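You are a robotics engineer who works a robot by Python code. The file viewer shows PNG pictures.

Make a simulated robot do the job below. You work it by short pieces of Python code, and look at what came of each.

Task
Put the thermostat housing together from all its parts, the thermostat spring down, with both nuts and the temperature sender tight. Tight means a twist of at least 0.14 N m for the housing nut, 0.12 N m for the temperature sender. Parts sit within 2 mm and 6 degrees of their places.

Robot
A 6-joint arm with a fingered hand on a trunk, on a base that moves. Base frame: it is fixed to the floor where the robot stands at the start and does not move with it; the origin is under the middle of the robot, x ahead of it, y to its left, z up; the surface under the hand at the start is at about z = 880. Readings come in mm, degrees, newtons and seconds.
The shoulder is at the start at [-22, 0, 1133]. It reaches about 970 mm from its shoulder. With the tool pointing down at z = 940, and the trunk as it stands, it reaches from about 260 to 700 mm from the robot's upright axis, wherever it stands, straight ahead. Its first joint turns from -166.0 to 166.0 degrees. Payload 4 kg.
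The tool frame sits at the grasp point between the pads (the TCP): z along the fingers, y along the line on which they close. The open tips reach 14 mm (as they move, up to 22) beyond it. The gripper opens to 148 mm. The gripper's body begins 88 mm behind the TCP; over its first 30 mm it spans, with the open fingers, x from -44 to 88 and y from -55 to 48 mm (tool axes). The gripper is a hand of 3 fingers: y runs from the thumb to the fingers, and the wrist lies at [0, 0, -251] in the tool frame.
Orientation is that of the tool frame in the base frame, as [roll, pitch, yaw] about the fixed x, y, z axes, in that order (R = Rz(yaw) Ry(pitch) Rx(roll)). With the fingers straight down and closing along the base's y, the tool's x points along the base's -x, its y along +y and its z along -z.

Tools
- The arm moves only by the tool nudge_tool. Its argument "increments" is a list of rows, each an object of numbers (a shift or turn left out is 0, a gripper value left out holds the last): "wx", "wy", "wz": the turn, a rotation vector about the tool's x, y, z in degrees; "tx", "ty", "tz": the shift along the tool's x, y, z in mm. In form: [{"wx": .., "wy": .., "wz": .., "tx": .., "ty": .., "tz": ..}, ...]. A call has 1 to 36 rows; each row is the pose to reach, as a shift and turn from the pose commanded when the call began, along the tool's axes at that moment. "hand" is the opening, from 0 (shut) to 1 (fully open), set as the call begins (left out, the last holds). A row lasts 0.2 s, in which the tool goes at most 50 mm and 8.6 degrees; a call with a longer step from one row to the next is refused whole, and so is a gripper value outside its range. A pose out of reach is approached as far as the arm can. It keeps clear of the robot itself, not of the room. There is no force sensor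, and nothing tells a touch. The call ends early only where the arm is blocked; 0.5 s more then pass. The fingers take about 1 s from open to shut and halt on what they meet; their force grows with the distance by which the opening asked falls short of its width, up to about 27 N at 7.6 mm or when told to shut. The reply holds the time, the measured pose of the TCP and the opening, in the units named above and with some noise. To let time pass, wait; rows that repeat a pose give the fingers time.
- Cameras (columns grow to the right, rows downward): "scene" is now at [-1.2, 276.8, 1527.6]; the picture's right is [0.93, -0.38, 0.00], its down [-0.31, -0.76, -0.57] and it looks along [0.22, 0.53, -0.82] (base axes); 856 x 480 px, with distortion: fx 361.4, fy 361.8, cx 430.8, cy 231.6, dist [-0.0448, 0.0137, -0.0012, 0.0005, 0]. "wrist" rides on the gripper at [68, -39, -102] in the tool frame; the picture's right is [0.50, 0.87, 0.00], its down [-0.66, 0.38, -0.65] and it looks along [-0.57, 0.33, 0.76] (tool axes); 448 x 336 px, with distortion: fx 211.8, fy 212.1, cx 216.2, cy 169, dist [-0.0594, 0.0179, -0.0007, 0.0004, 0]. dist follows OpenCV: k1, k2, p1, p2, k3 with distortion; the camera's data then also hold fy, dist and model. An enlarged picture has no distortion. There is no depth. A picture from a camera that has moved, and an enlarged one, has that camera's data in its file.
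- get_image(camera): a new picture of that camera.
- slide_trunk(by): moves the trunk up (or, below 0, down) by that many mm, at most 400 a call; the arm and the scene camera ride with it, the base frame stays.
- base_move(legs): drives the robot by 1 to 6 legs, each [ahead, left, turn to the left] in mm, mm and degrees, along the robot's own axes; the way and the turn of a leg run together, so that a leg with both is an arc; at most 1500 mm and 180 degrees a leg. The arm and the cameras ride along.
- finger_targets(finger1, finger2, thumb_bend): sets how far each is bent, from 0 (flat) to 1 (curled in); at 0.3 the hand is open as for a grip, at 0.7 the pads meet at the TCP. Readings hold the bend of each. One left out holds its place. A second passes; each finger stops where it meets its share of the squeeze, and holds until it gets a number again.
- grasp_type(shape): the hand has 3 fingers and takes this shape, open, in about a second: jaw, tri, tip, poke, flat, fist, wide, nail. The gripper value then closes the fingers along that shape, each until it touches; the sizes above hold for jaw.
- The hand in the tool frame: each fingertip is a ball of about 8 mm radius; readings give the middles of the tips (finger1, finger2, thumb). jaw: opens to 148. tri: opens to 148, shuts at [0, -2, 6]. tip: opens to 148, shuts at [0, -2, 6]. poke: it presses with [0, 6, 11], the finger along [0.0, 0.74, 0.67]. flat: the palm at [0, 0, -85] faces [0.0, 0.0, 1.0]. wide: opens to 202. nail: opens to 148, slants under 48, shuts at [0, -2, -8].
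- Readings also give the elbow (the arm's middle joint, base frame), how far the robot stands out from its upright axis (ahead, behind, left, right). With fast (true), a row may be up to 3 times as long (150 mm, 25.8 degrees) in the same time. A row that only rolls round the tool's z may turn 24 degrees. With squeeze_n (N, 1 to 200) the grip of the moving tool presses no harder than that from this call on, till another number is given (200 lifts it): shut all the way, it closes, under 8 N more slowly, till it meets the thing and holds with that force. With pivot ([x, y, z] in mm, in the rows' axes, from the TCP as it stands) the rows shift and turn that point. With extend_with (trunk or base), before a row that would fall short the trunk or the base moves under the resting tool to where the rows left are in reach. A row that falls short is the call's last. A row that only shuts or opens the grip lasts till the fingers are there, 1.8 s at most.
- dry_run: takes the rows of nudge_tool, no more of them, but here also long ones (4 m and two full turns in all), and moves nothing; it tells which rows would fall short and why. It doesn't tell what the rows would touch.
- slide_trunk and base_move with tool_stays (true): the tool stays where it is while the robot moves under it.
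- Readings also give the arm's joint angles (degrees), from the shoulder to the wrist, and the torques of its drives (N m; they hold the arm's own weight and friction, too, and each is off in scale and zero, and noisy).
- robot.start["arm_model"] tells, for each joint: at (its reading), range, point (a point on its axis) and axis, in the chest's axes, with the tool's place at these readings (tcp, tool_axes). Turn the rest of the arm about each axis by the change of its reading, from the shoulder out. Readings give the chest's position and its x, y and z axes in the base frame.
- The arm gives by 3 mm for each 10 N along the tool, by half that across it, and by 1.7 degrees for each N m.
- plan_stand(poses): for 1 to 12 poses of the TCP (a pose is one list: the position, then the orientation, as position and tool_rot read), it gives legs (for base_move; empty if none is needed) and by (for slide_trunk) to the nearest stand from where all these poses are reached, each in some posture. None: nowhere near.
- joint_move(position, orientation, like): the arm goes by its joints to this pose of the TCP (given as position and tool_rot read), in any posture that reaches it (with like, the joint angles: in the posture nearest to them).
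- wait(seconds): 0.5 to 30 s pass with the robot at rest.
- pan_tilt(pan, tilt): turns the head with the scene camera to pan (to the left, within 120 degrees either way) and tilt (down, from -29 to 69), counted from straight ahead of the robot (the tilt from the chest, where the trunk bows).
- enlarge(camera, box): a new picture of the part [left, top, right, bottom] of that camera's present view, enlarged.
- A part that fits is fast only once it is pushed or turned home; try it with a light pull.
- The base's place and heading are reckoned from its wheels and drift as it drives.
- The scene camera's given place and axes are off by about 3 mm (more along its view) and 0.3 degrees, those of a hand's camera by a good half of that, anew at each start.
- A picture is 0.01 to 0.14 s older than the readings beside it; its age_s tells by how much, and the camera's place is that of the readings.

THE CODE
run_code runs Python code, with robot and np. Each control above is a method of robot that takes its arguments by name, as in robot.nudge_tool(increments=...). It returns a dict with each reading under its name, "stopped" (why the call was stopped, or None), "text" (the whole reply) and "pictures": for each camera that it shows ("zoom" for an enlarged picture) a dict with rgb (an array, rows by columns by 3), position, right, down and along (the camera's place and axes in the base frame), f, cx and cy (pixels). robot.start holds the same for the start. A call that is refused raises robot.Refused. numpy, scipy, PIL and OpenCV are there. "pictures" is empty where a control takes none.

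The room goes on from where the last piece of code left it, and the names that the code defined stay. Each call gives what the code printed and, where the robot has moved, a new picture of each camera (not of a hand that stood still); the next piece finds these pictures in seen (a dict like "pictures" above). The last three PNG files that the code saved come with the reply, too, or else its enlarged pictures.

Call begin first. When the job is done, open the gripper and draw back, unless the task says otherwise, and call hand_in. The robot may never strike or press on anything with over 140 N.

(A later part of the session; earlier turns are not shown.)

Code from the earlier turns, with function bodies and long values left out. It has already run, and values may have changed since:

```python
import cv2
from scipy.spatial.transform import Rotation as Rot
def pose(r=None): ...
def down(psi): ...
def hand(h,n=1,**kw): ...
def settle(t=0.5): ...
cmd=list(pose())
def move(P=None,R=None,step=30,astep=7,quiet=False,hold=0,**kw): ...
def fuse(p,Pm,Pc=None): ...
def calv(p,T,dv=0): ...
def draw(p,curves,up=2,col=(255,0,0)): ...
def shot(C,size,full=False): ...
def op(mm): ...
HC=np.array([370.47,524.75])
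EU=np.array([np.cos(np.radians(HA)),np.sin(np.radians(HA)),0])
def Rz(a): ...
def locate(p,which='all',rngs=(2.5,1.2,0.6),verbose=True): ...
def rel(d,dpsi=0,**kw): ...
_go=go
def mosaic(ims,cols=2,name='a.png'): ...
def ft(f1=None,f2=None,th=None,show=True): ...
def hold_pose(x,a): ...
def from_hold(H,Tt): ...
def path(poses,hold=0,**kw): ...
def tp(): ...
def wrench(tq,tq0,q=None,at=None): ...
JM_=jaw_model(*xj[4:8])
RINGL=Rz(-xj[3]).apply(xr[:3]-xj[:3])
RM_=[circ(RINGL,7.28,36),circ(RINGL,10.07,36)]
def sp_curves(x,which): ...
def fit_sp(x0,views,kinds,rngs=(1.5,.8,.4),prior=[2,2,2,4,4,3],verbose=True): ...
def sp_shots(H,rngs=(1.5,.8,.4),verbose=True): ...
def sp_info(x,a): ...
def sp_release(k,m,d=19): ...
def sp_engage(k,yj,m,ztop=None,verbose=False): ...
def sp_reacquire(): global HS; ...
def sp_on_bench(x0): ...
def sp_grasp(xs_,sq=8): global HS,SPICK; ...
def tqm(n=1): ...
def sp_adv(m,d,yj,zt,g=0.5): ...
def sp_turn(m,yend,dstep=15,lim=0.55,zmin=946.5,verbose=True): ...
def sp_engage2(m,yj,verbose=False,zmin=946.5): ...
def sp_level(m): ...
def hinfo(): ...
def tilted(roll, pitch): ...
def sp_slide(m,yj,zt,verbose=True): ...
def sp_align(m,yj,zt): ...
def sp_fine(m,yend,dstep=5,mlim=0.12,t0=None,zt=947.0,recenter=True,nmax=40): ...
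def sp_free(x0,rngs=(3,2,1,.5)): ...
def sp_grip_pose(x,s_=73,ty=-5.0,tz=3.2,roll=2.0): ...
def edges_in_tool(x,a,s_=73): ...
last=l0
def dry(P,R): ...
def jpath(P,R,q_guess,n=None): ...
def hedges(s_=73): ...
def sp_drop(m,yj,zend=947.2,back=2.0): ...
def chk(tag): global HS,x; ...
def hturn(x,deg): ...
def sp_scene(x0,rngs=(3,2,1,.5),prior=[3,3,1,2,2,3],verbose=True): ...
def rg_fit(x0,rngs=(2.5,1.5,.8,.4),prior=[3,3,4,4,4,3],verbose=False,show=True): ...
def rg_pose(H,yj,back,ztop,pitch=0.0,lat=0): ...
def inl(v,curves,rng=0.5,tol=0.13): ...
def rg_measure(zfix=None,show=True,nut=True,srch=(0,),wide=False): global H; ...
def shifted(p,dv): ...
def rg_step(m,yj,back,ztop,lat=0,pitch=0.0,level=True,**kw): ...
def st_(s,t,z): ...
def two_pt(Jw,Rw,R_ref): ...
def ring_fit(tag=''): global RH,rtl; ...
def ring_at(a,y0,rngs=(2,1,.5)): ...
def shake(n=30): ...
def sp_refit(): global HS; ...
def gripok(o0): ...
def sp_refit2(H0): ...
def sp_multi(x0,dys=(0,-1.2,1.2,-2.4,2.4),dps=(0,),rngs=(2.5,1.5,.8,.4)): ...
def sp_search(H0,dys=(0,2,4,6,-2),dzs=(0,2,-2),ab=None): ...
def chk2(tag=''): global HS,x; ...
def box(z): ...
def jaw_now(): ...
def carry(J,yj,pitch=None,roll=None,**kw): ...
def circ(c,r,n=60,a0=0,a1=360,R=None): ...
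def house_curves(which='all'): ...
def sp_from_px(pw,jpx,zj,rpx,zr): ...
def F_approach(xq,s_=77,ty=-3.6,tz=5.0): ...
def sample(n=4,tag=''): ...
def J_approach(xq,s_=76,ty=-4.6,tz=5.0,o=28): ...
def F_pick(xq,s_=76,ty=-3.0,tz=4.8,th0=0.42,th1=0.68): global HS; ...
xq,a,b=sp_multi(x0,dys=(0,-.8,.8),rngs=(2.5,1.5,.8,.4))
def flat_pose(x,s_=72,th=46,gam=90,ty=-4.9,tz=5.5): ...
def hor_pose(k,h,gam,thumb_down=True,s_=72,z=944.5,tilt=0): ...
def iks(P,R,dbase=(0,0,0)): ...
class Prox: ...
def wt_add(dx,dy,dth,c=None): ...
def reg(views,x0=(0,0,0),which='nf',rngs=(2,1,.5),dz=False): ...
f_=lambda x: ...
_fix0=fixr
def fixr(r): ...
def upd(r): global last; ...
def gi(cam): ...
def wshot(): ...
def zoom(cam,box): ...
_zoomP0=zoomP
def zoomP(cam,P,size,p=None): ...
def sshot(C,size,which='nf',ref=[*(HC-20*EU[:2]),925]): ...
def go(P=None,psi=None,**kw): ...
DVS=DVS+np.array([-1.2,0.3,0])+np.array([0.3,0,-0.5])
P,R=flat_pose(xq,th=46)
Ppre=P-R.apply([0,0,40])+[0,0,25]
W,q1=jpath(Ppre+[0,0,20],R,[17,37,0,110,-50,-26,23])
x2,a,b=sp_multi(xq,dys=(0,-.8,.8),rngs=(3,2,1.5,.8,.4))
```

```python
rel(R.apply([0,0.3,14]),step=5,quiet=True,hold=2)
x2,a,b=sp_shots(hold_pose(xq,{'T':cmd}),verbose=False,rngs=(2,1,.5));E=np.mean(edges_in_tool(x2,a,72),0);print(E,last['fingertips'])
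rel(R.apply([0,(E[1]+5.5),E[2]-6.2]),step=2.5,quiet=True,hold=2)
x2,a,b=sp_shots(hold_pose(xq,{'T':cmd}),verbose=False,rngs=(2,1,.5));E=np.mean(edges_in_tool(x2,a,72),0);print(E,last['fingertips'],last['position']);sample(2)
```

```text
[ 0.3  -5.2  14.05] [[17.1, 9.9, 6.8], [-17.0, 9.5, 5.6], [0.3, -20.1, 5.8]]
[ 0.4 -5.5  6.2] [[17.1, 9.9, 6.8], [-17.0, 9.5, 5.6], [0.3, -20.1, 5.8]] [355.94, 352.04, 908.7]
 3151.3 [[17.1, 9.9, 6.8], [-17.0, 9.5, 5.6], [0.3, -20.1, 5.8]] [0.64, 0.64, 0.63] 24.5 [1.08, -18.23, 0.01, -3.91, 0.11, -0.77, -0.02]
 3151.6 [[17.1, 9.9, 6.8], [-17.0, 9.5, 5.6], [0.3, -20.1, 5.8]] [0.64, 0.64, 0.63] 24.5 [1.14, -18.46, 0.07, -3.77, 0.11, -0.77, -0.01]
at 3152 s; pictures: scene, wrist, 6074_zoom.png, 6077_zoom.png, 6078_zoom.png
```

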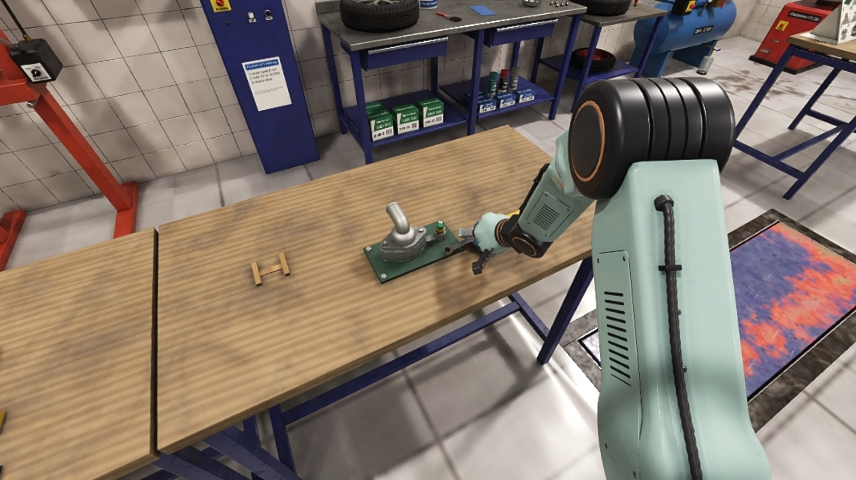

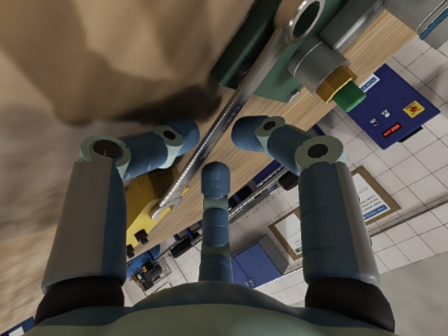

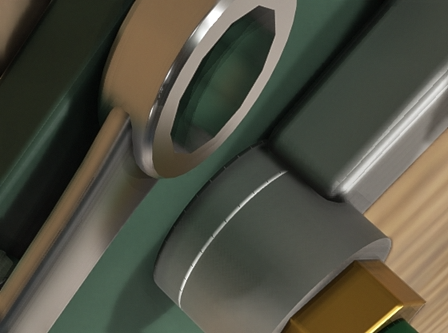

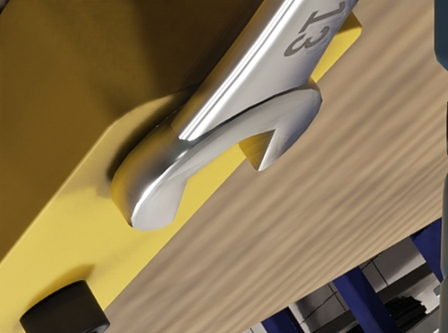

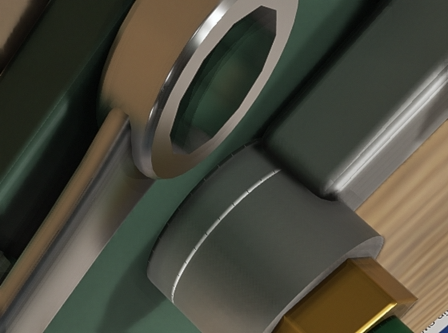

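```python
P0,R0=cmd[0].copy(),cmd[1]
zs_=[0,0,0.5,2,4,6.5,9,11.5,14,16,16,16]
r=path([(P0+[0,0,z_],R0) for z_ in zs_],hand=0.0,squeeze_n=8);print(r['fingertips'],r['opening']);sample(3)
zs=sshot([358,350,915],150)
mosaic([cv2.resize(zs['rgb'],None,fx=1.5,fy=1.5),cv2.resize(wshot()['rgb'],None,fx=2,fy=2)],cols=1)
```

```text
[[5.4, 1.8, 5.0], [-5.2, 1.8, 4.7], [-0.7, -15.0, 4.5]] 7.7
 3155.2 [[5.4, 1.8, 5.0], [-5.2, 1.8, 4.7], [-0.7, -15.0, 4.5]] [0.71, 0.71, 0.66] 7.7 [1.19, -18.63, -0.16, -4.29, 0.11, -0.88, 0.0]
 3155.5 [[5.4, 1.8, 5.0], [-5.2, 1.8, 4.7], [-0.7, -15.0, 4.5]] [0.71, 0.71, 0.66] 7.7 [1.11, -18.5, 0.06, -4.09, 0.15, -0.89, 0.0]
 3155.8 [[5.4, 1.8, 5.0], [-5.2, 1.8, 4.7], [-0.7, -15.0, 4.5]] [0.71, 0.71, 0.66] 7.7 [1.2, -18.58, -0.03, -4.28, 0.17, -0.87, 0.0]
at 3156 s; pictures: scene, wrist, a.png
```

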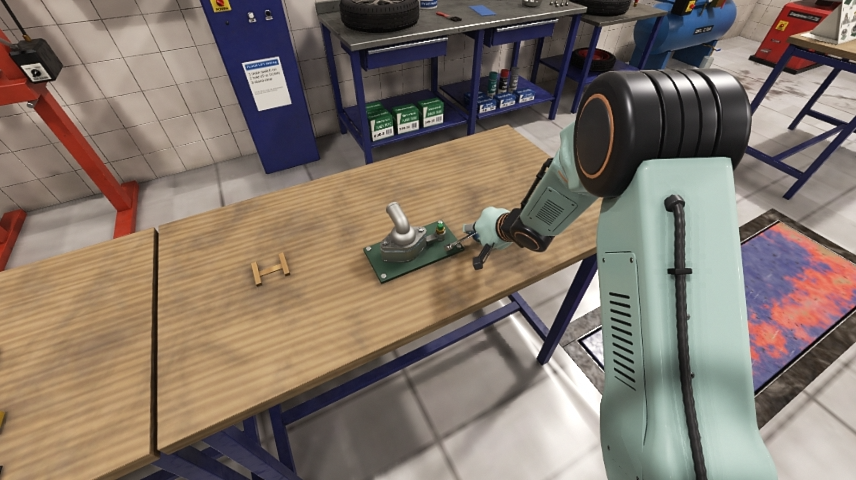

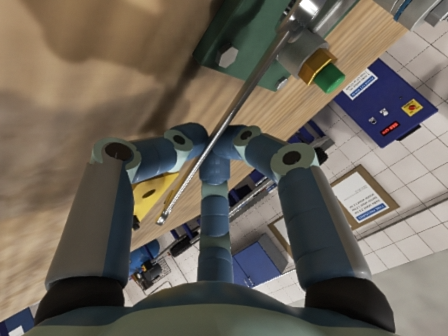

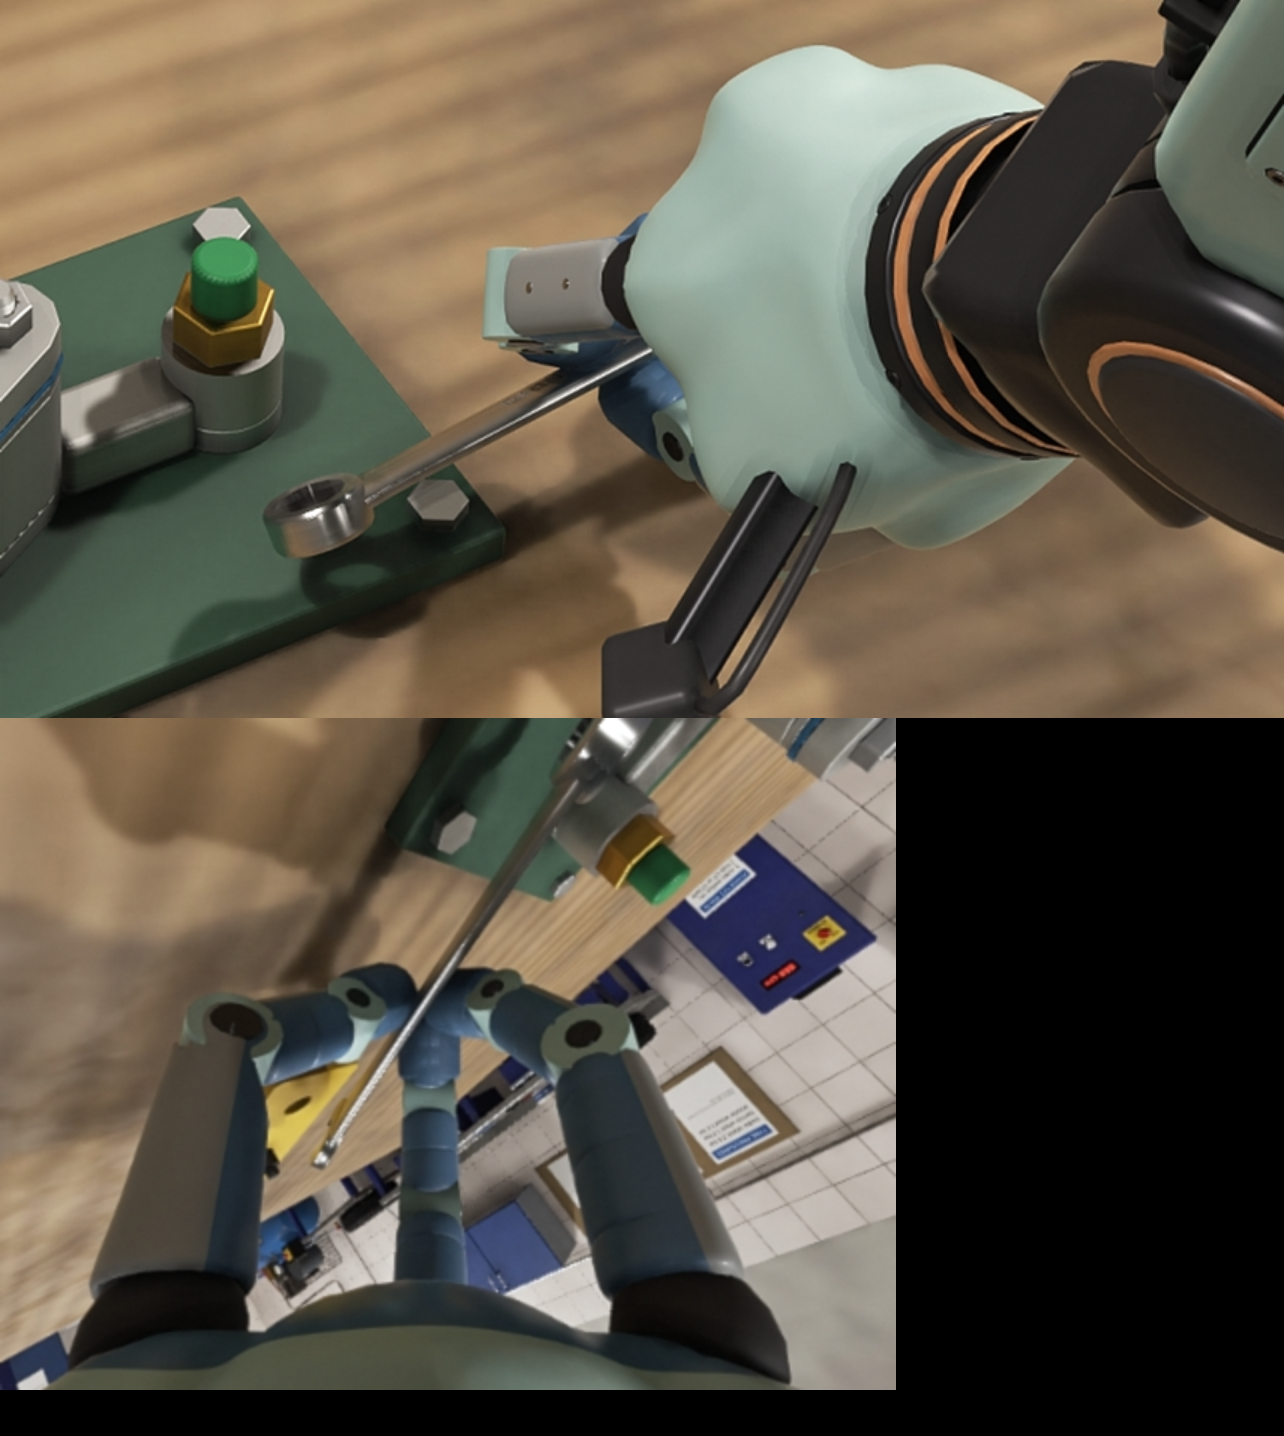

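```python
def wz(pt,size,T=None):
    T=T or cmd;return shot(T[0]+T[1].apply(pt),size)
ims=[]
for sq in (8,14,20):
    r=hand(0,5,squeeze_n=sq);shake(12);print(sq,last['fingertips'],last['opening'])
    ims+= [wz([0,-6,5],40)['rgb'],wz([-72,-6,5],44)['rgb'],wz([70,-6,5],50)['rgb']]
mosaic([cv2.resize(i,None,fx=1.4,fy=1.4) for i in ims],cols=3)
```

```text
8 [[5.4, 1.8, 5.0], [-5.2, 1.8, 4.7], [-0.7, -15.0, 4.5]] 7.7
14 [[5.4, 1.8, 5.0], [-4.7, 1.4, 5.8], [0.4, -11.9, 3.7]] 6.4
20 [[5.4, 1.8, 5.0], [-4.8, 2.0, 5.3], [0.4, -11.9, 3.7]] 5.9
at 3167 s; pictures: scene, wrist, a.png
```

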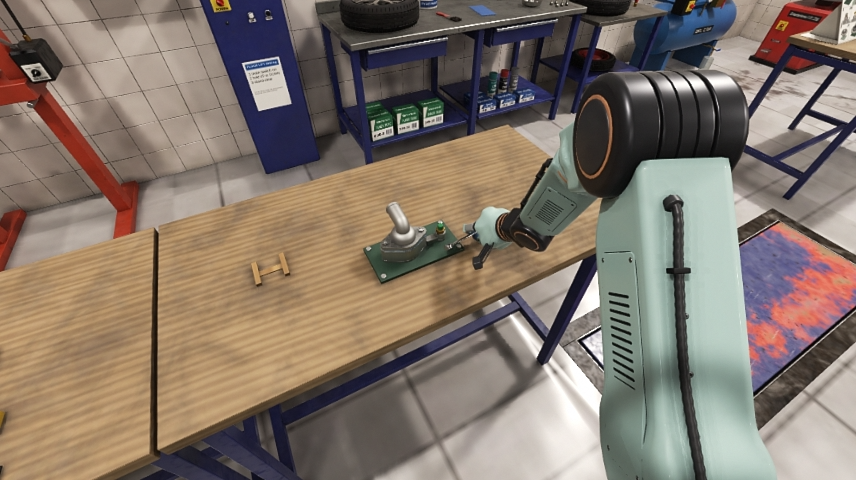

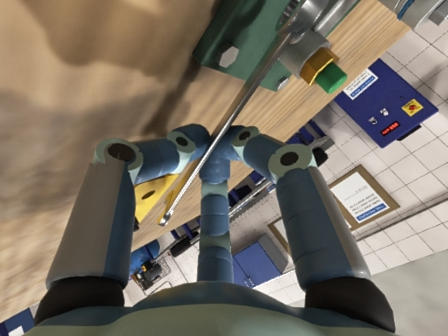

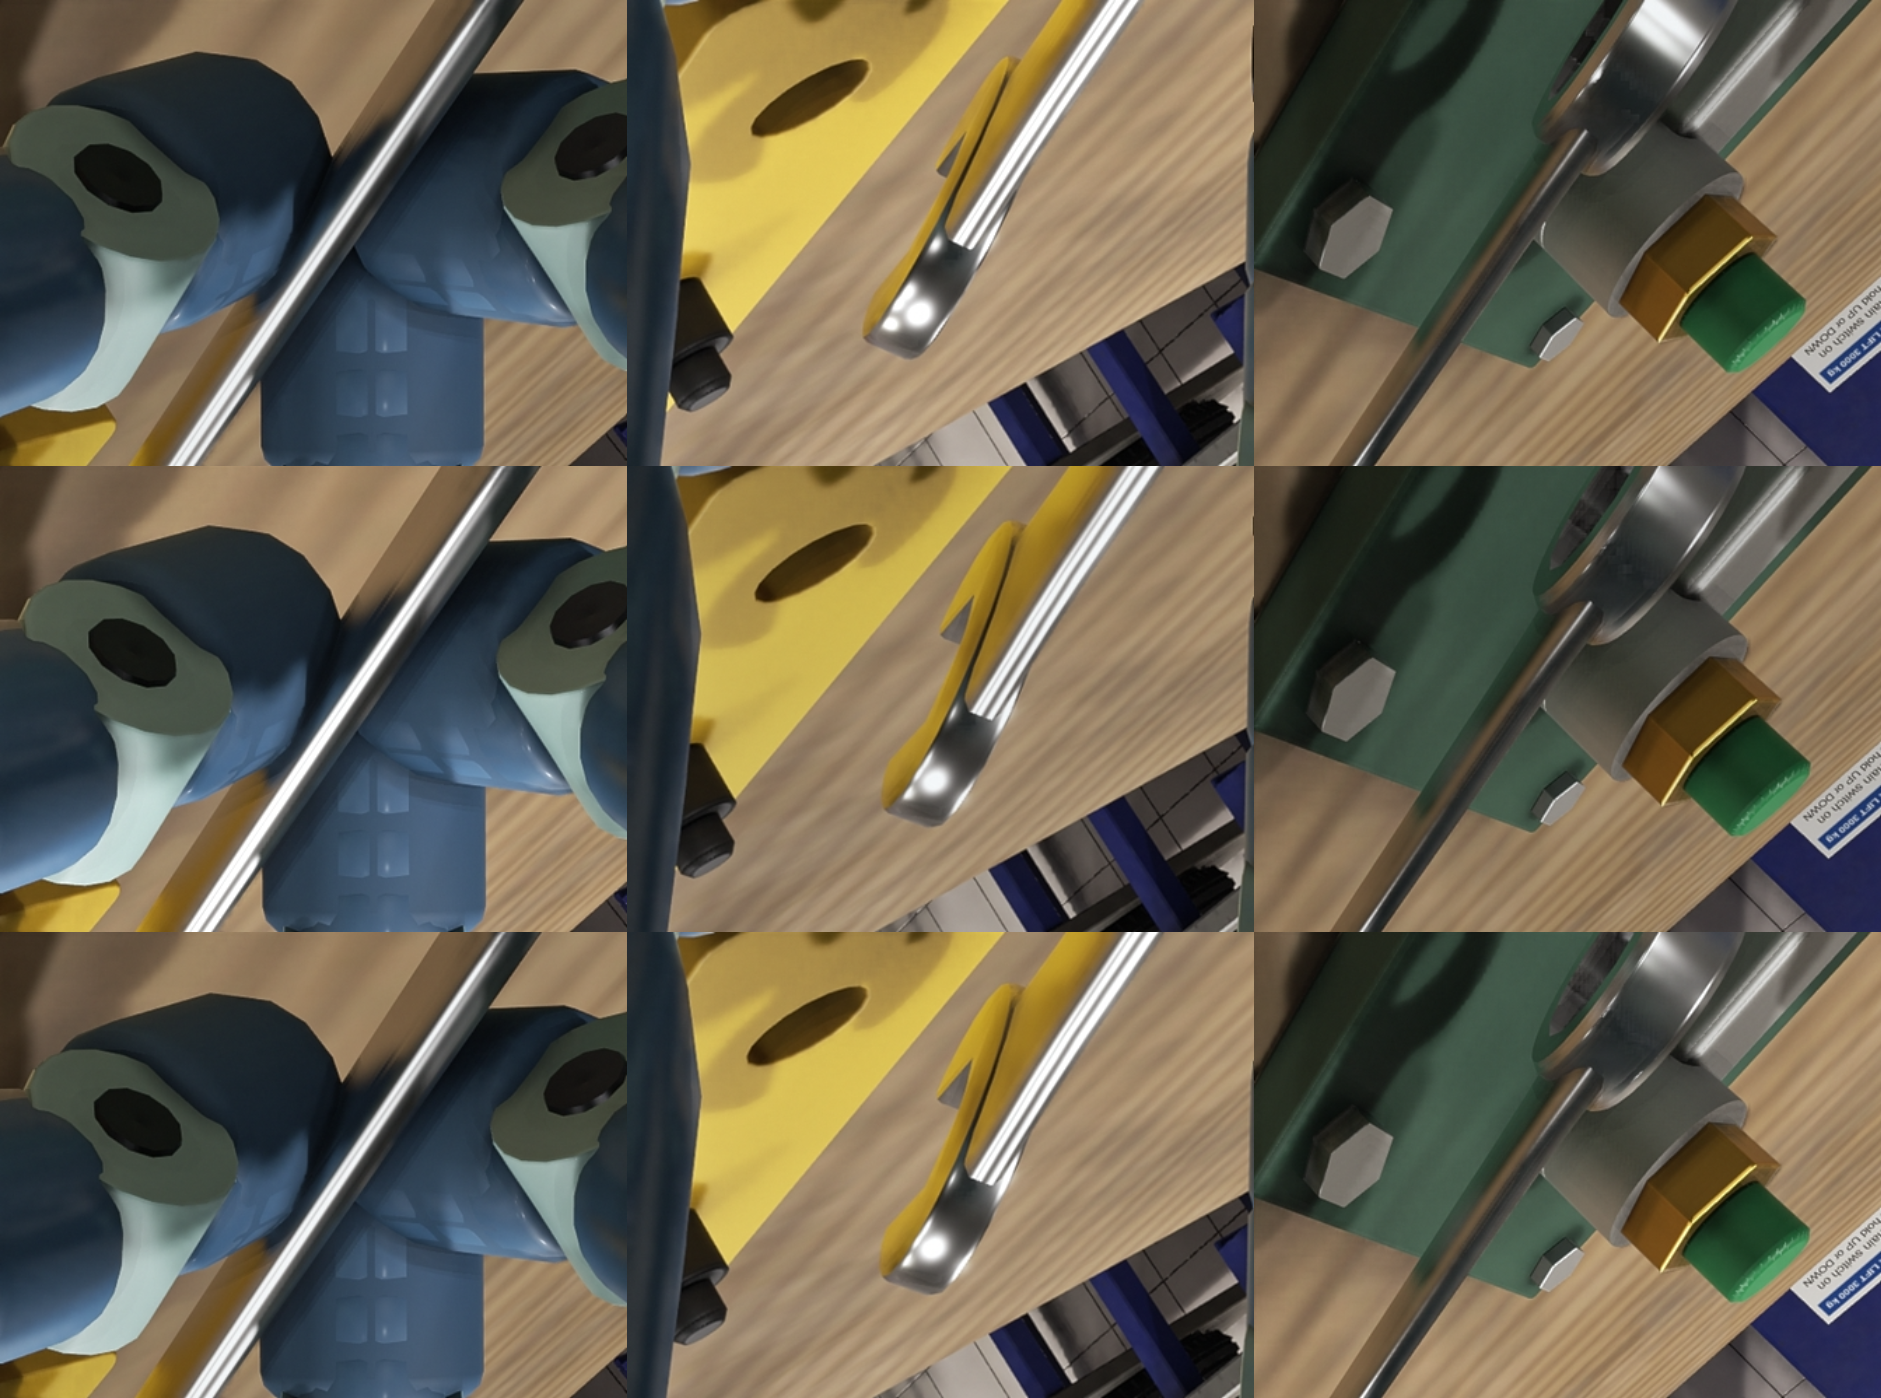

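```python
hand(0,2,squeeze_n=16)
rel([-15,0,65],step=12,quiet=True)
W,q1=jpath(np.array([300,370,985.]),down(103.5),[10,30,0,90,0,50,-20]);print(q1.round(),np.array([w[0] for w in W]).round()[::2].tolist())
path(W,hold=2);print(last['joint angles'],last['fingertips'],last['opening'])
move([280,400,925],None,step=12,hold=2)
zs=sshot([280,400,918],150)
mosaic([cv2.resize(zs['rgb'],None,fx=1.5,fy=1.5),cv2.resize(wshot()['rgb'],None,fx=2,fy=2)],cols=1)
print(JM_[0][0][:,2].min(),JM_[0][0][:,2].max(),[ (c[0].min(0).round(1),c[0].max(0).round(1)) for c in JM_],[(c[0].min(0).round(1),c[0].max(0).round(1)) for c in RM_])
```

```text
[  9.  33.   0.  84.   1.  56. -23.] [[347.0, 338.0, 990.0], [356.0, 314.0, 990.0], [360.0, 294.0, 989.0], [360.0, 280.0, 988.0], [356.0, 271.0, 986.0], [349.0, 269.0, 983.0], [341.0, 274.0, 980.0], [332.0, 285.0, 978.0], [322.0, 303.0, 976.0], [313.0, 326.0, 978.0], [304.0, 354.0, 982.0]]
[9.2, 32.9, 0.0, 84.0, 1.4, 55.9, -22.9] [[5.4, 1.8, 5.0], [-4.8, 2.0, 5.3], [0.4, -11.9, 3.7]] 6.7
t 3176.7 pos [283.15, 399.86, 925.1] rot [179.9, 0.0, 103.31] err [ 3.15 -0.14  0.1 ] [ 0.02 -0.1  -0.19] open 6.7 stop None []
0.0 0.0 [(array([-2.4,  6.8,  0. ]), array([7. , 6.8, 0. ])), (array([-6.2,  2.9,  0. ]), array([-4.5,  5.8,  0. ])), (array([-2.4, -6.8,  0. ]), array([ 7. , -6.8,  0. ])), (array([-6.2, -5.8,  0. ]), array([-4.5, -2.9,  0. ])), (array([-11. , -14.6,  -0. ]), array([ 8.2, 14.6, -0. ]))] [(array([-152.3,   32.7,    4. ]), array([-137.8,   47.3,    4. ])), (array([-155.1,   29.9,    4. ]), array([-135. ,   50.1,    4. ]))]
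at 3177 s; pictures: scene, wrist, a.png
```

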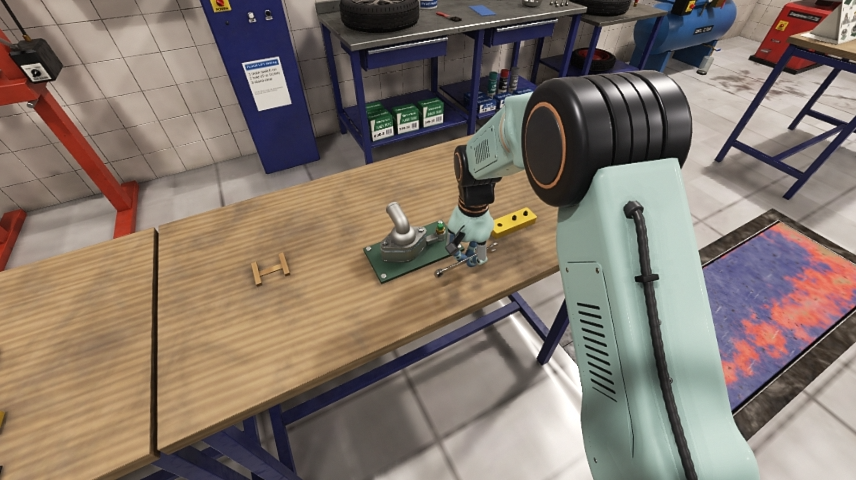

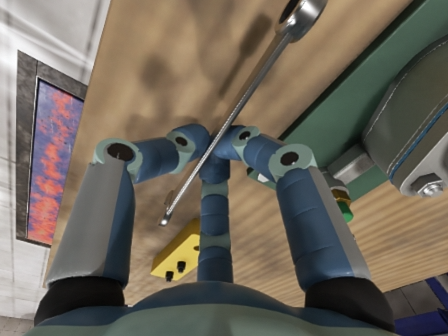

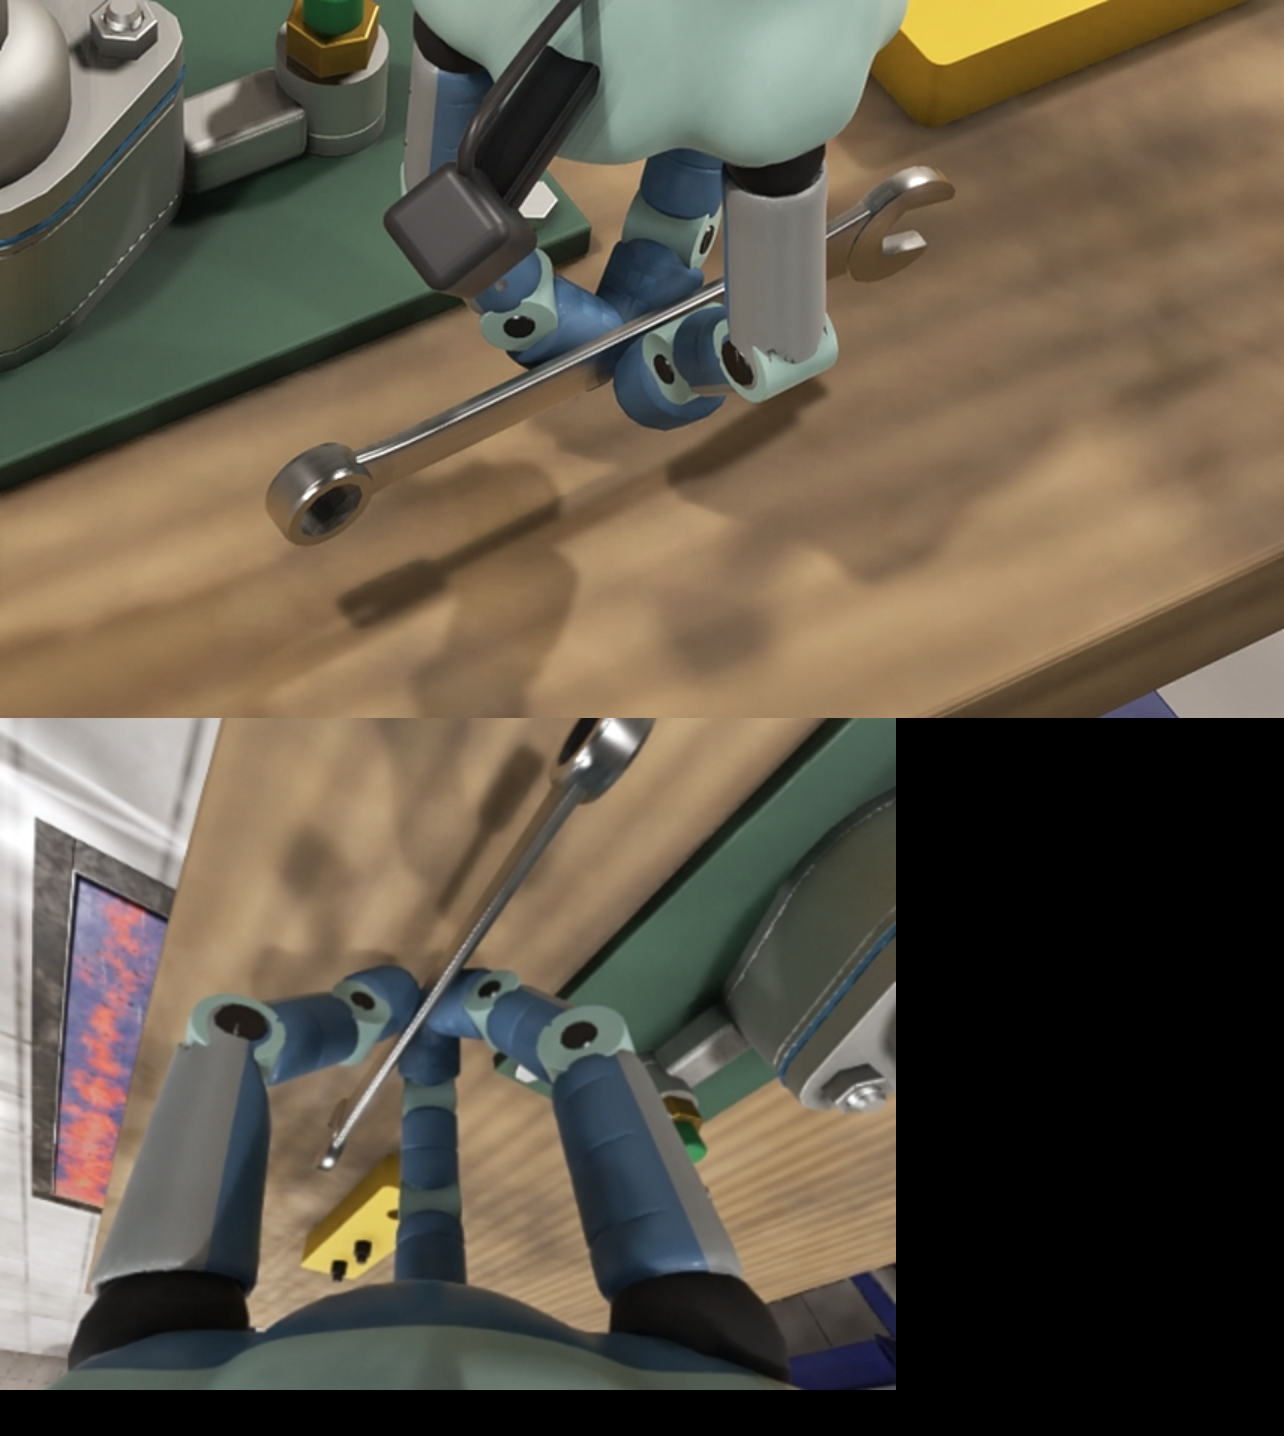

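```python
ZJB,ZRB=-5.2,-5.0
def sp_curves(x,which):
    R=Rot.from_rotvec(x[3:],degrees=True);M_=JM_ if which in 'jJ' else RM_;dz=np.array([0,0,{'j':0,'r':0,'J':ZJB,'R':ZRB-4.05}[which]])
    return [(R.apply(P+dz)+x[:3],R.apply(Tn),0,'g') for P,Tn in M_]
def szoom(z,C,size):
    b=zoomP('scene',C,size,z['full']);b['position']=b['position']+DVS+z['d'];return b
Rh0=Rot.from_matrix(np.array([[-1,0,0],[0,0,1],[0,1,0.]]))
H0=(np.array([-72,-3.5,5.]),Rot.from_euler('x',-6,degrees=True)*Rh0*Rz(15.4))
T_=fuse(wshot(),pose()[0],None);x0=from_hold(H0,T_);rc=x0[:3]+Rot.from_rotvec(x0[3:],degrees=True).apply(RINGL)
sj=sshot(x0[:3],46);sr=szoom(sj,rc,40);a=shot(x0[:3],44);b=calv(zoomP('wrist',rc,40,a['full']),a['T'])
mosaic([draw(sj,sp_curves(x0,'J'),up=1),draw(sr,sp_curves(x0,'R'),up=1),draw(a,sp_curves(x0,'J')),draw(b,sp_curves(x0,'R'))])
```

```text
at 3177 s; pictures: a.png
```

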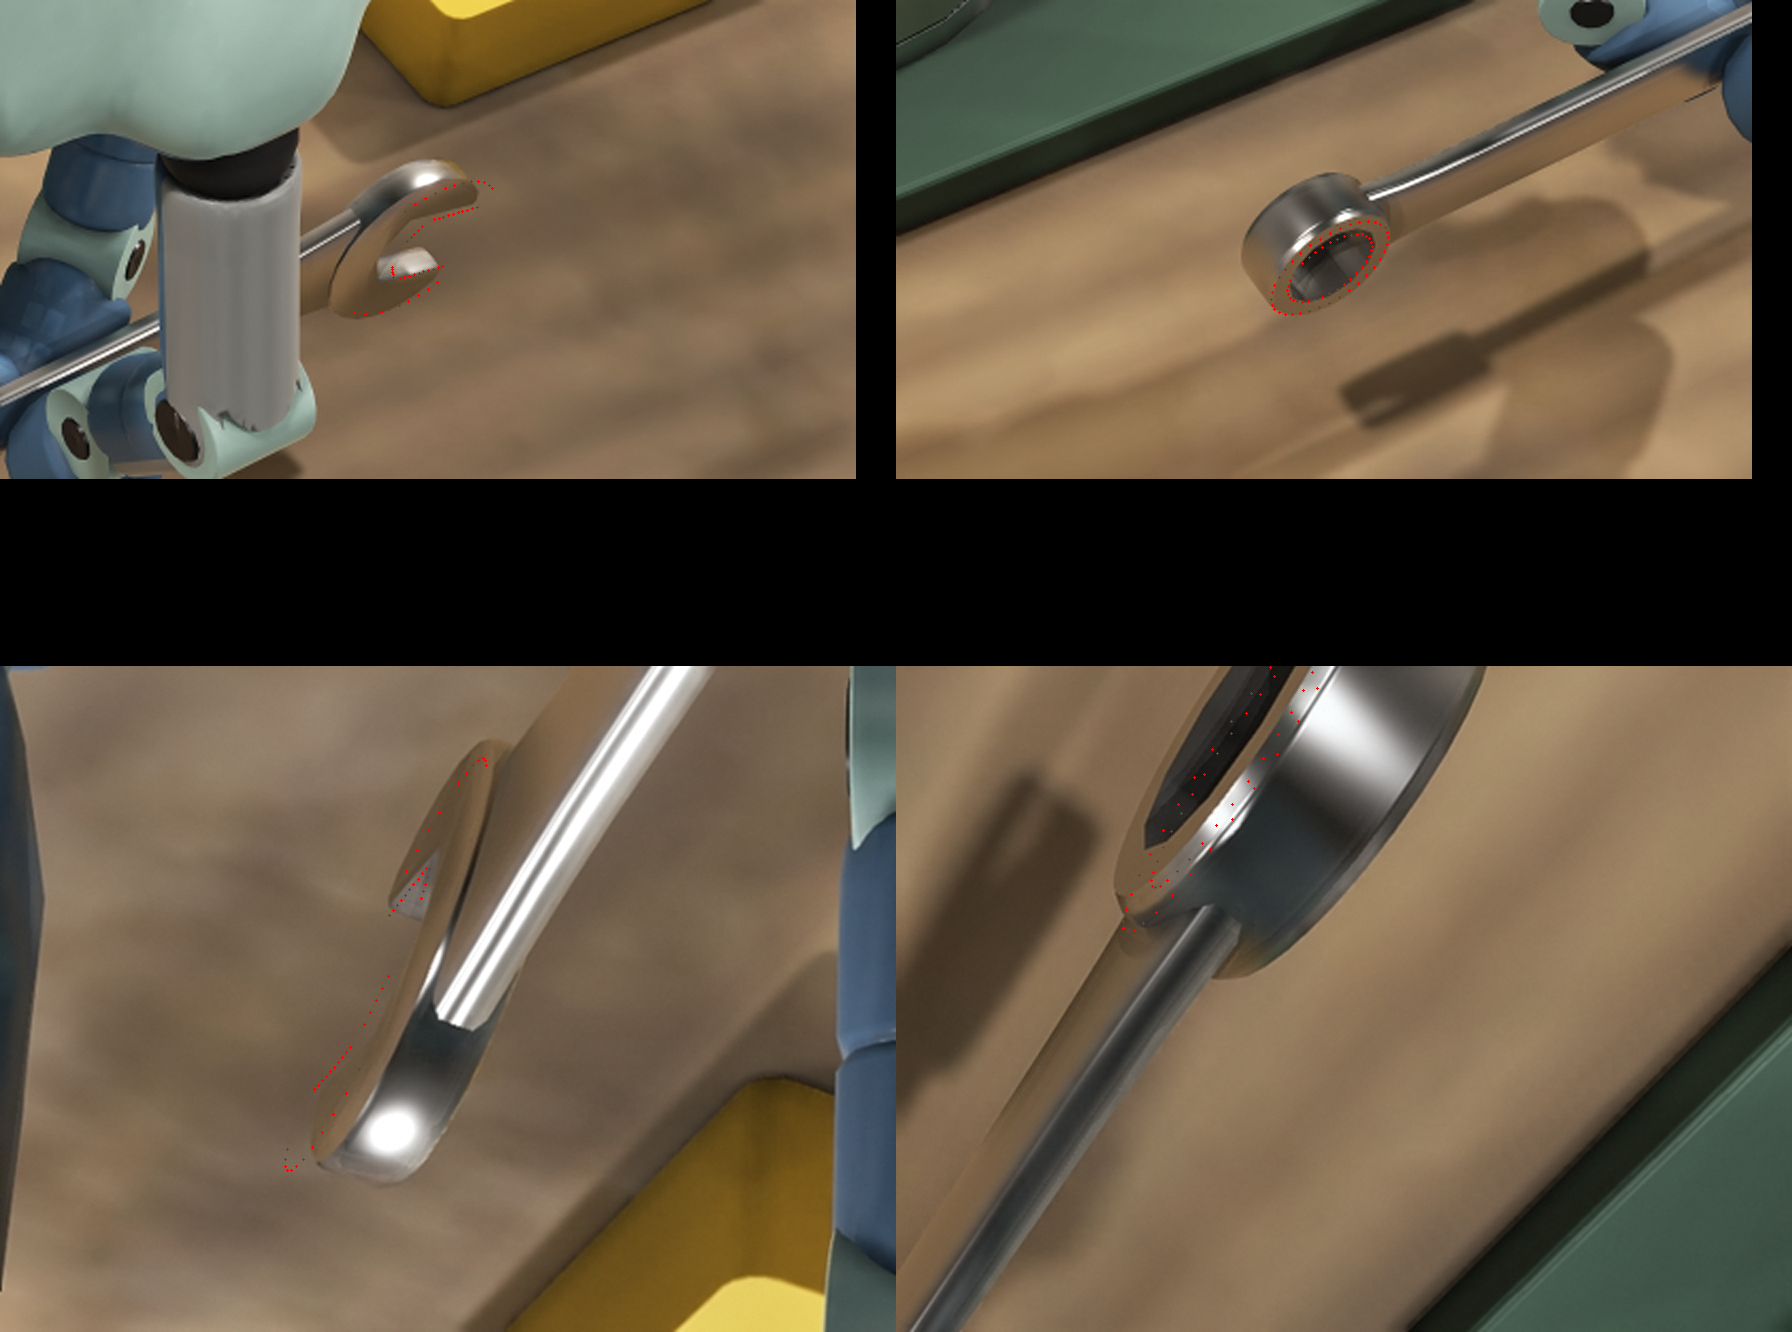

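```python
HS=H0
def wpair(): return [wz([-72,-6,5],44)['rgb'],wz([0,-6,5],40)['rgb'],wz([70,-6,5],50)['rgb']]
ims=wpair()
move([280,400,903],None,step=6,hold=2,quiet=True);rel([0,0,-1],hold=2,quiet=True);t0=tqm(3)
for i in range(14):
    r=rel([0,0,-0.7],quiet=True,hold=2);F=wrench(r['joint torques'],t0);print(round(cmd[0][2],1),r['position'],F.round(1),r['fingertips'],r['opening'])
    if F[2]<-6 or abs(r['opening']-6.7)>2: break
sample(4);ims+=wpair()
rel([0,0,10],step=3,hold=2,quiet=True);sample(2);ims+=wpair()
mosaic([cv2.resize(i,None,fx=1.4,fy=1.4) for i in ims],cols=3)
```

```text
901.3 [282.64, 399.26, 900.2] [ 0.1  0.  -0.3] [[5.4, 1.8, 5.0], [-4.8, 2.0, 5.3], [0.4, -11.9, 3.7]] 6.7
900.6 [283.64, 398.86, 898.6] [-0.1  0.1  0.2] [[5.4, 1.8, 5.0], [-4.8, 2.0, 5.3], [0.4, -11.9, 3.7]] 6.7
899.9 [283.64, 398.86, 898.7] [-0.   0.1 -0.3] [[5.4, 1.8, 5.0], [-4.8, 2.0, 5.3], [0.4, -11.9, 3.7]] 6.7
899.2 [283.35, 400.16, 897.9] [-0.1 -0.1  0. ] [[5.4, 1.8, 5.0], [-4.8, 2.0, 5.3], [0.4, -11.9, 3.7]] 6.7
898.5 [283.35, 400.16, 898.0] [ 0.  -0.  -0.3] [[5.4, 1.8, 5.0], [-4.8, 2.0, 5.3], [0.4, -11.9, 3.7]] 6.7
897.8 [282.94, 399.56, 897.1] [-0.   0.1 -0.1] [[5.4, 1.8, 5.0], [-4.8, 2.0, 5.3], [0.4, -11.9, 3.7]] 6.7
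897.1 [283.65, 400.46, 895.0] [-0.  -0.2 -0.4] [[5.4, 1.8, 5.0], [-4.8, 2.0, 5.3], [0.4, -11.9, 3.7]] 6.7
896.4 [283.65, 400.36, 895.0] [ 0.  -0.2 -0.4] [[5.4, 1.8, 5.0], [-4.8, 2.0, 5.3], [0.4, -11.9, 3.7]] 6.7
895.7 [283.34, 398.76, 894.6] [ 0.1 -0.1 -1.3] [[5.4, 1.8, 5.0], [-4.8, 2.0, 5.3], [0.4, -11.9, 3.7]] 6.7
895.0 [283.34, 398.76, 894.6] [-0.  -0.1 -1. ] [[5.4, 1.8, 5.0], [-4.8, 2.0, 5.3], [0.4, -11.9, 3.7]] 6.7
894.3 [282.85, 400.26, 894.2] [-1.1  0.4 -3.1] [[5.4, 1.8, 5.0], [-4.8, 2.0, 5.3], [0.4, -11.9, 3.7]] 6.6
893.6 [282.85, 400.26, 894.0] [-0.8  0.3 -5.6] [[5.4, 1.8, 5.0], [-4.8, 2.0, 5.3], [0.4, -11.9, 3.7]] 6.8
892.9 [282.85, 400.26, 894.0] [-0.8  0.3 -5.7] [[5.4, 1.8, 5.0], [-4.8, 2.0, 5.3], [0.4, -11.9, 3.7]] 6.8
892.2 [282.95, 400.16, 893.9] [-0.4  0.3 -7.8] [[5.4, 1.8, 5.0], [-3.4, 1.9, 4.9], [0.4, -11.9, 3.7]] 6.8
 3189.6 [[5.4, 1.8, 5.0], [-3.4, 1.9, 4.9], [0.4, -11.9, 3.7]] [0.71, 0.71, 0.66] 6.8 [0.57, -15.51, 0.03, -2.58, 0.03, 0.09, -0.01]
 3189.9 [[5.4, 1.8, 5.0], [-3.4, 1.9, 4.9], [0.4, -11.9, 3.7]] [0.71, 0.71, 0.66] 6.8 [0.56, -15.69, -0.03, -2.61, 0.01, 0.11, -0.01]
 3190.2 [[5.4, 1.8, 5.0], [-3.4, 1.9, 4.9], [0.4, -11.9, 3.7]] [0.71, 0.71, 0.66] 6.8 [0.59, -15.79, -0.04, -2.59, 0.0, 0.08, -0.01]
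 3190.5 [[5.4, 1.8, 5.0], [-3.4, 1.9, 4.9], [0.4, -11.9, 3.7]] [0.71, 0.71, 0.66] 6.8 [0.5, -15.7, -0.21, -2.56, 0.02, 0.08, -0.03]
 3192.1 [[5.4, 1.8, 5.0], [-5.3, 2.4, 4.6], [0.4, -11.9, 3.7]] [0.71, 0.71, 0.66] 6.8 [0.82, -19.58, -0.09, -5.01, -0.05, -0.06, -0.01]
 3192.4 [[5.4, 1.8, 5.0], [-5.3, 2.4, 4.6], [0.4, -11.9, 3.7]] [0.71, 0.71, 0.66] 6.8 [0.69, -19.84, 0.05, -5.1, -0.06, -0.02, -0.02]
at 3192 s; pictures: scene, wrist, a.png
```

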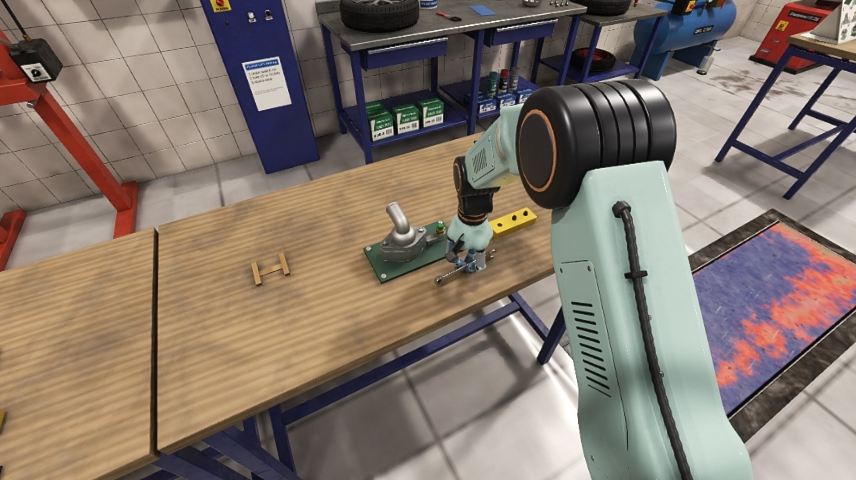

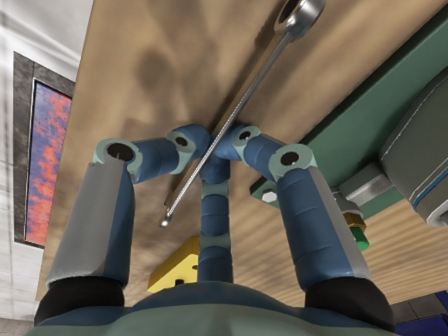

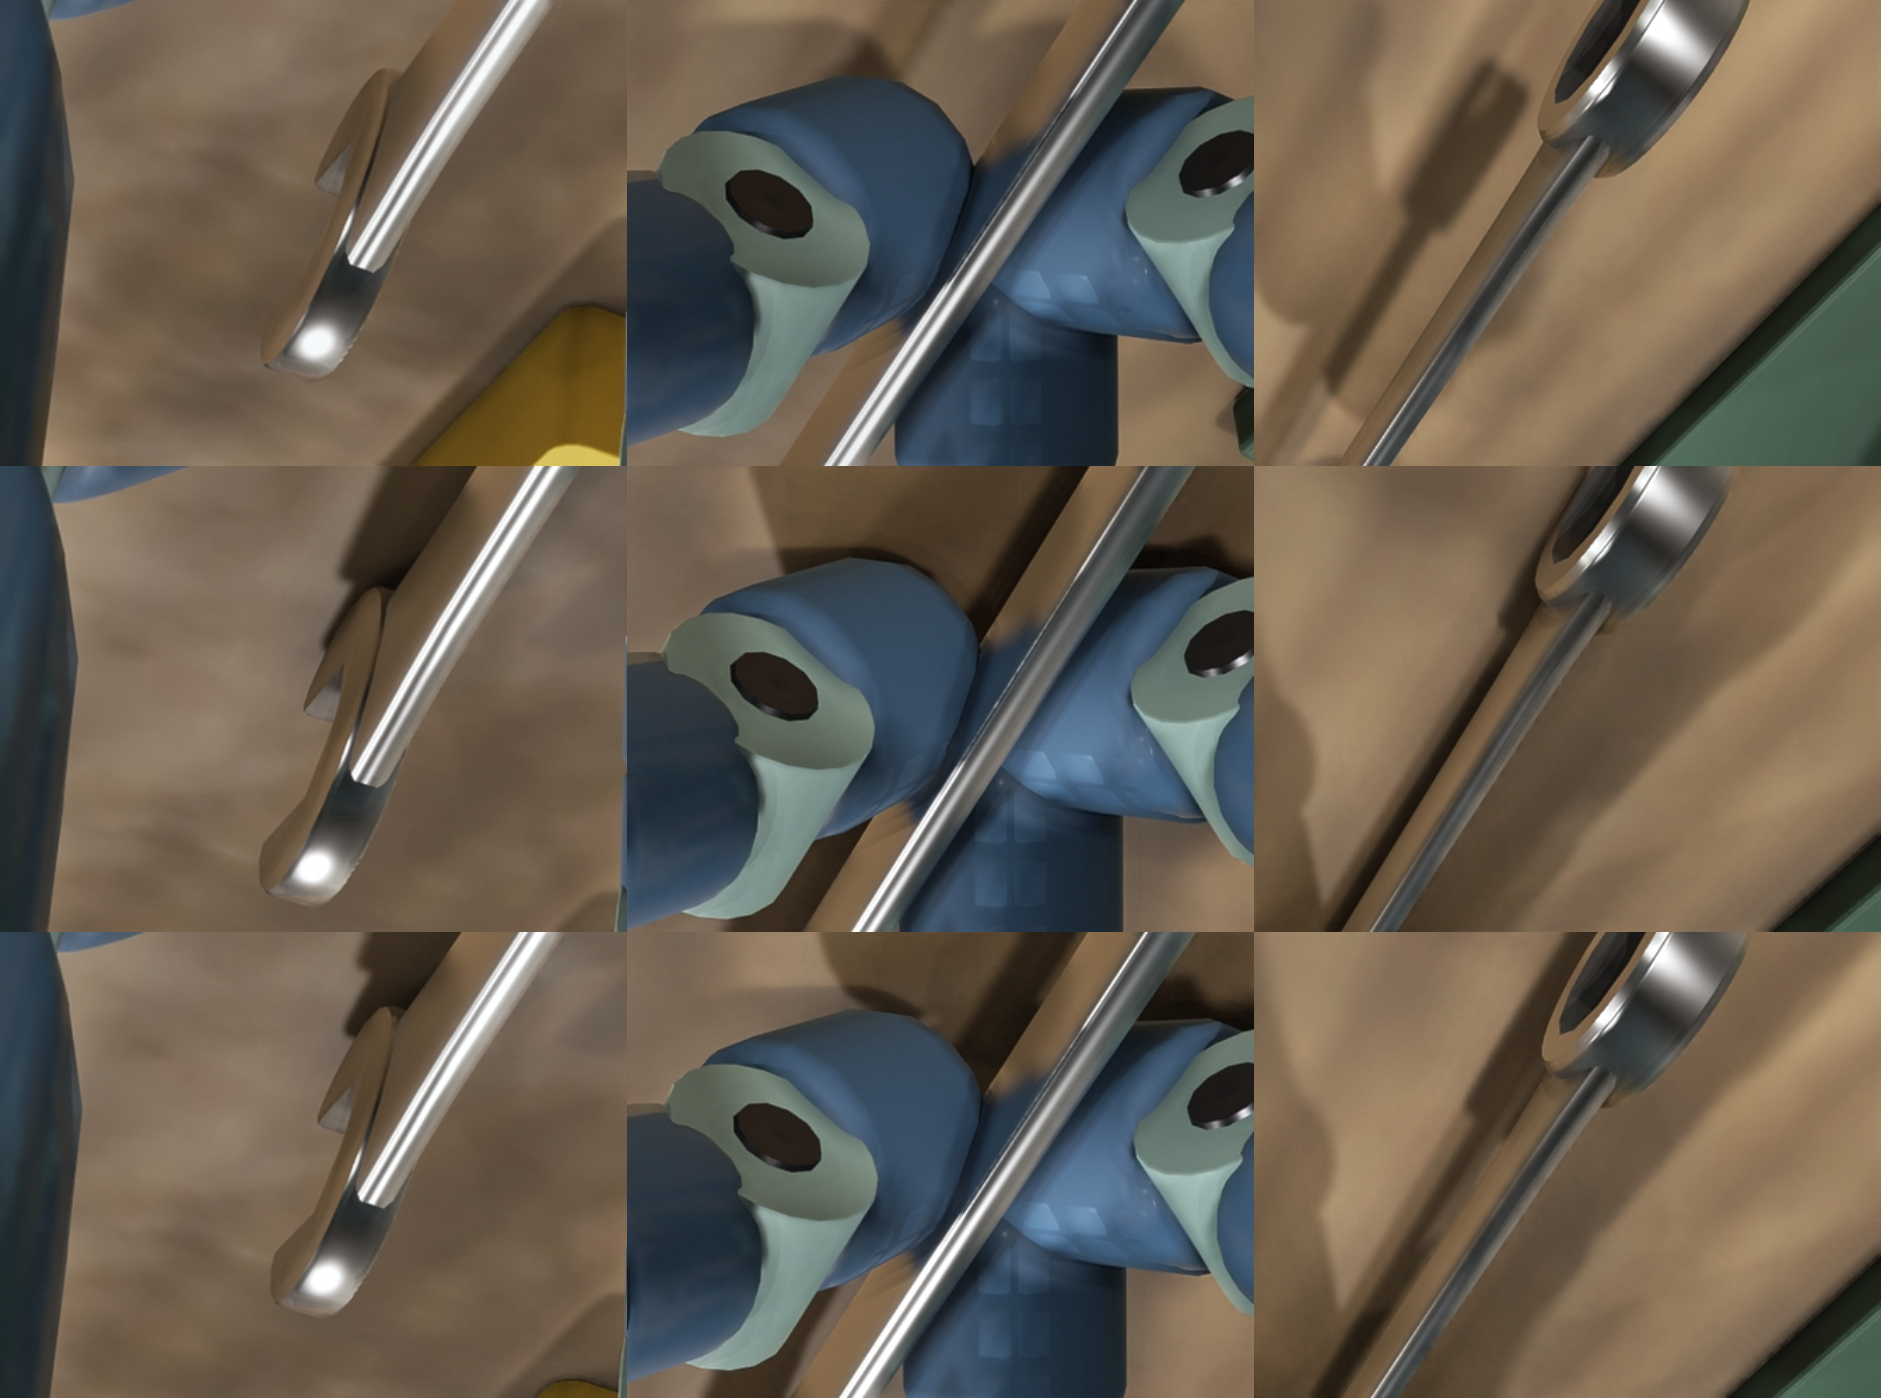

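```python
rel([0,0,25],step=8,hold=2,quiet=True)
def four(H,kj='J',kr='R'):
    a=shot(from_hold(H,cmd)[:3],44);x0=from_hold(H,a['T']);rc=x0[:3]+Rot.from_rotvec(x0[3:],degrees=True).apply(RINGL)
    b=calv(zoomP('wrist',rc,40,a['full']),a['T']);sj=sshot(x0[:3],40);sr=szoom(sj,rc,40);return x0,a,b,sj,sr
x0,a,b,sj,sr=four(HS)
best=None
for dz in (0,-2,-4):
  for dy in (0,-1.2):
    for dp in (0,1.5,-1.5):
      for dr in (0,5,-5):
        H=(HS[0]+[1.5,dy,dz-1.3*dp],Rot.from_euler('xy',[dr,dp],degrees=True)*HS[1]);xx=from_hold(H,a['T'])
        sc=inl(a,sp_curves(xx,'J'),1.0,.3)+inl(b,sp_curves(xx,'R'),1.0,.3)
        xx=fit_sp(xx,[a,b],'JR',rngs=(1.5,.7),prior=[3,3,3,6,6,6],verbose=False);sc=inl(a,sp_curves(xx,'J'))+inl(b,sp_curves(xx,'R'),.6,.2)
        if best is None or sc>best[0]: best=(sc,xx)
x=best[1];H=hold_pose(x,a);print(best[0],H[0].round(1),(H[1]*(Rh0*Rz(15.4)).inv()).as_euler('xyz',degrees=True).round(1),'ring',(H[0]+H[1].apply(RINGL)).round(1),'grip',(H[0]+H[1].apply(Rz(-15.4).apply([-72,0,-1.5]))).round(1))
mosaic([draw(sj,sp_curves(x,'J'),up=1),draw(sr,sp_curves(x,'R'),up=1),draw(a,sp_curves(x,'J')),draw(b,sp_curves(x,'R'))])
```

```text
59 [-70.9  -2.1   4.5] [-0.4  0.7 -1.3] ring [79.6 -1.6  2.6] grip [ 1.1 -5.3  3.6]
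at 3194 s; pictures: scene, wrist, a.png
```

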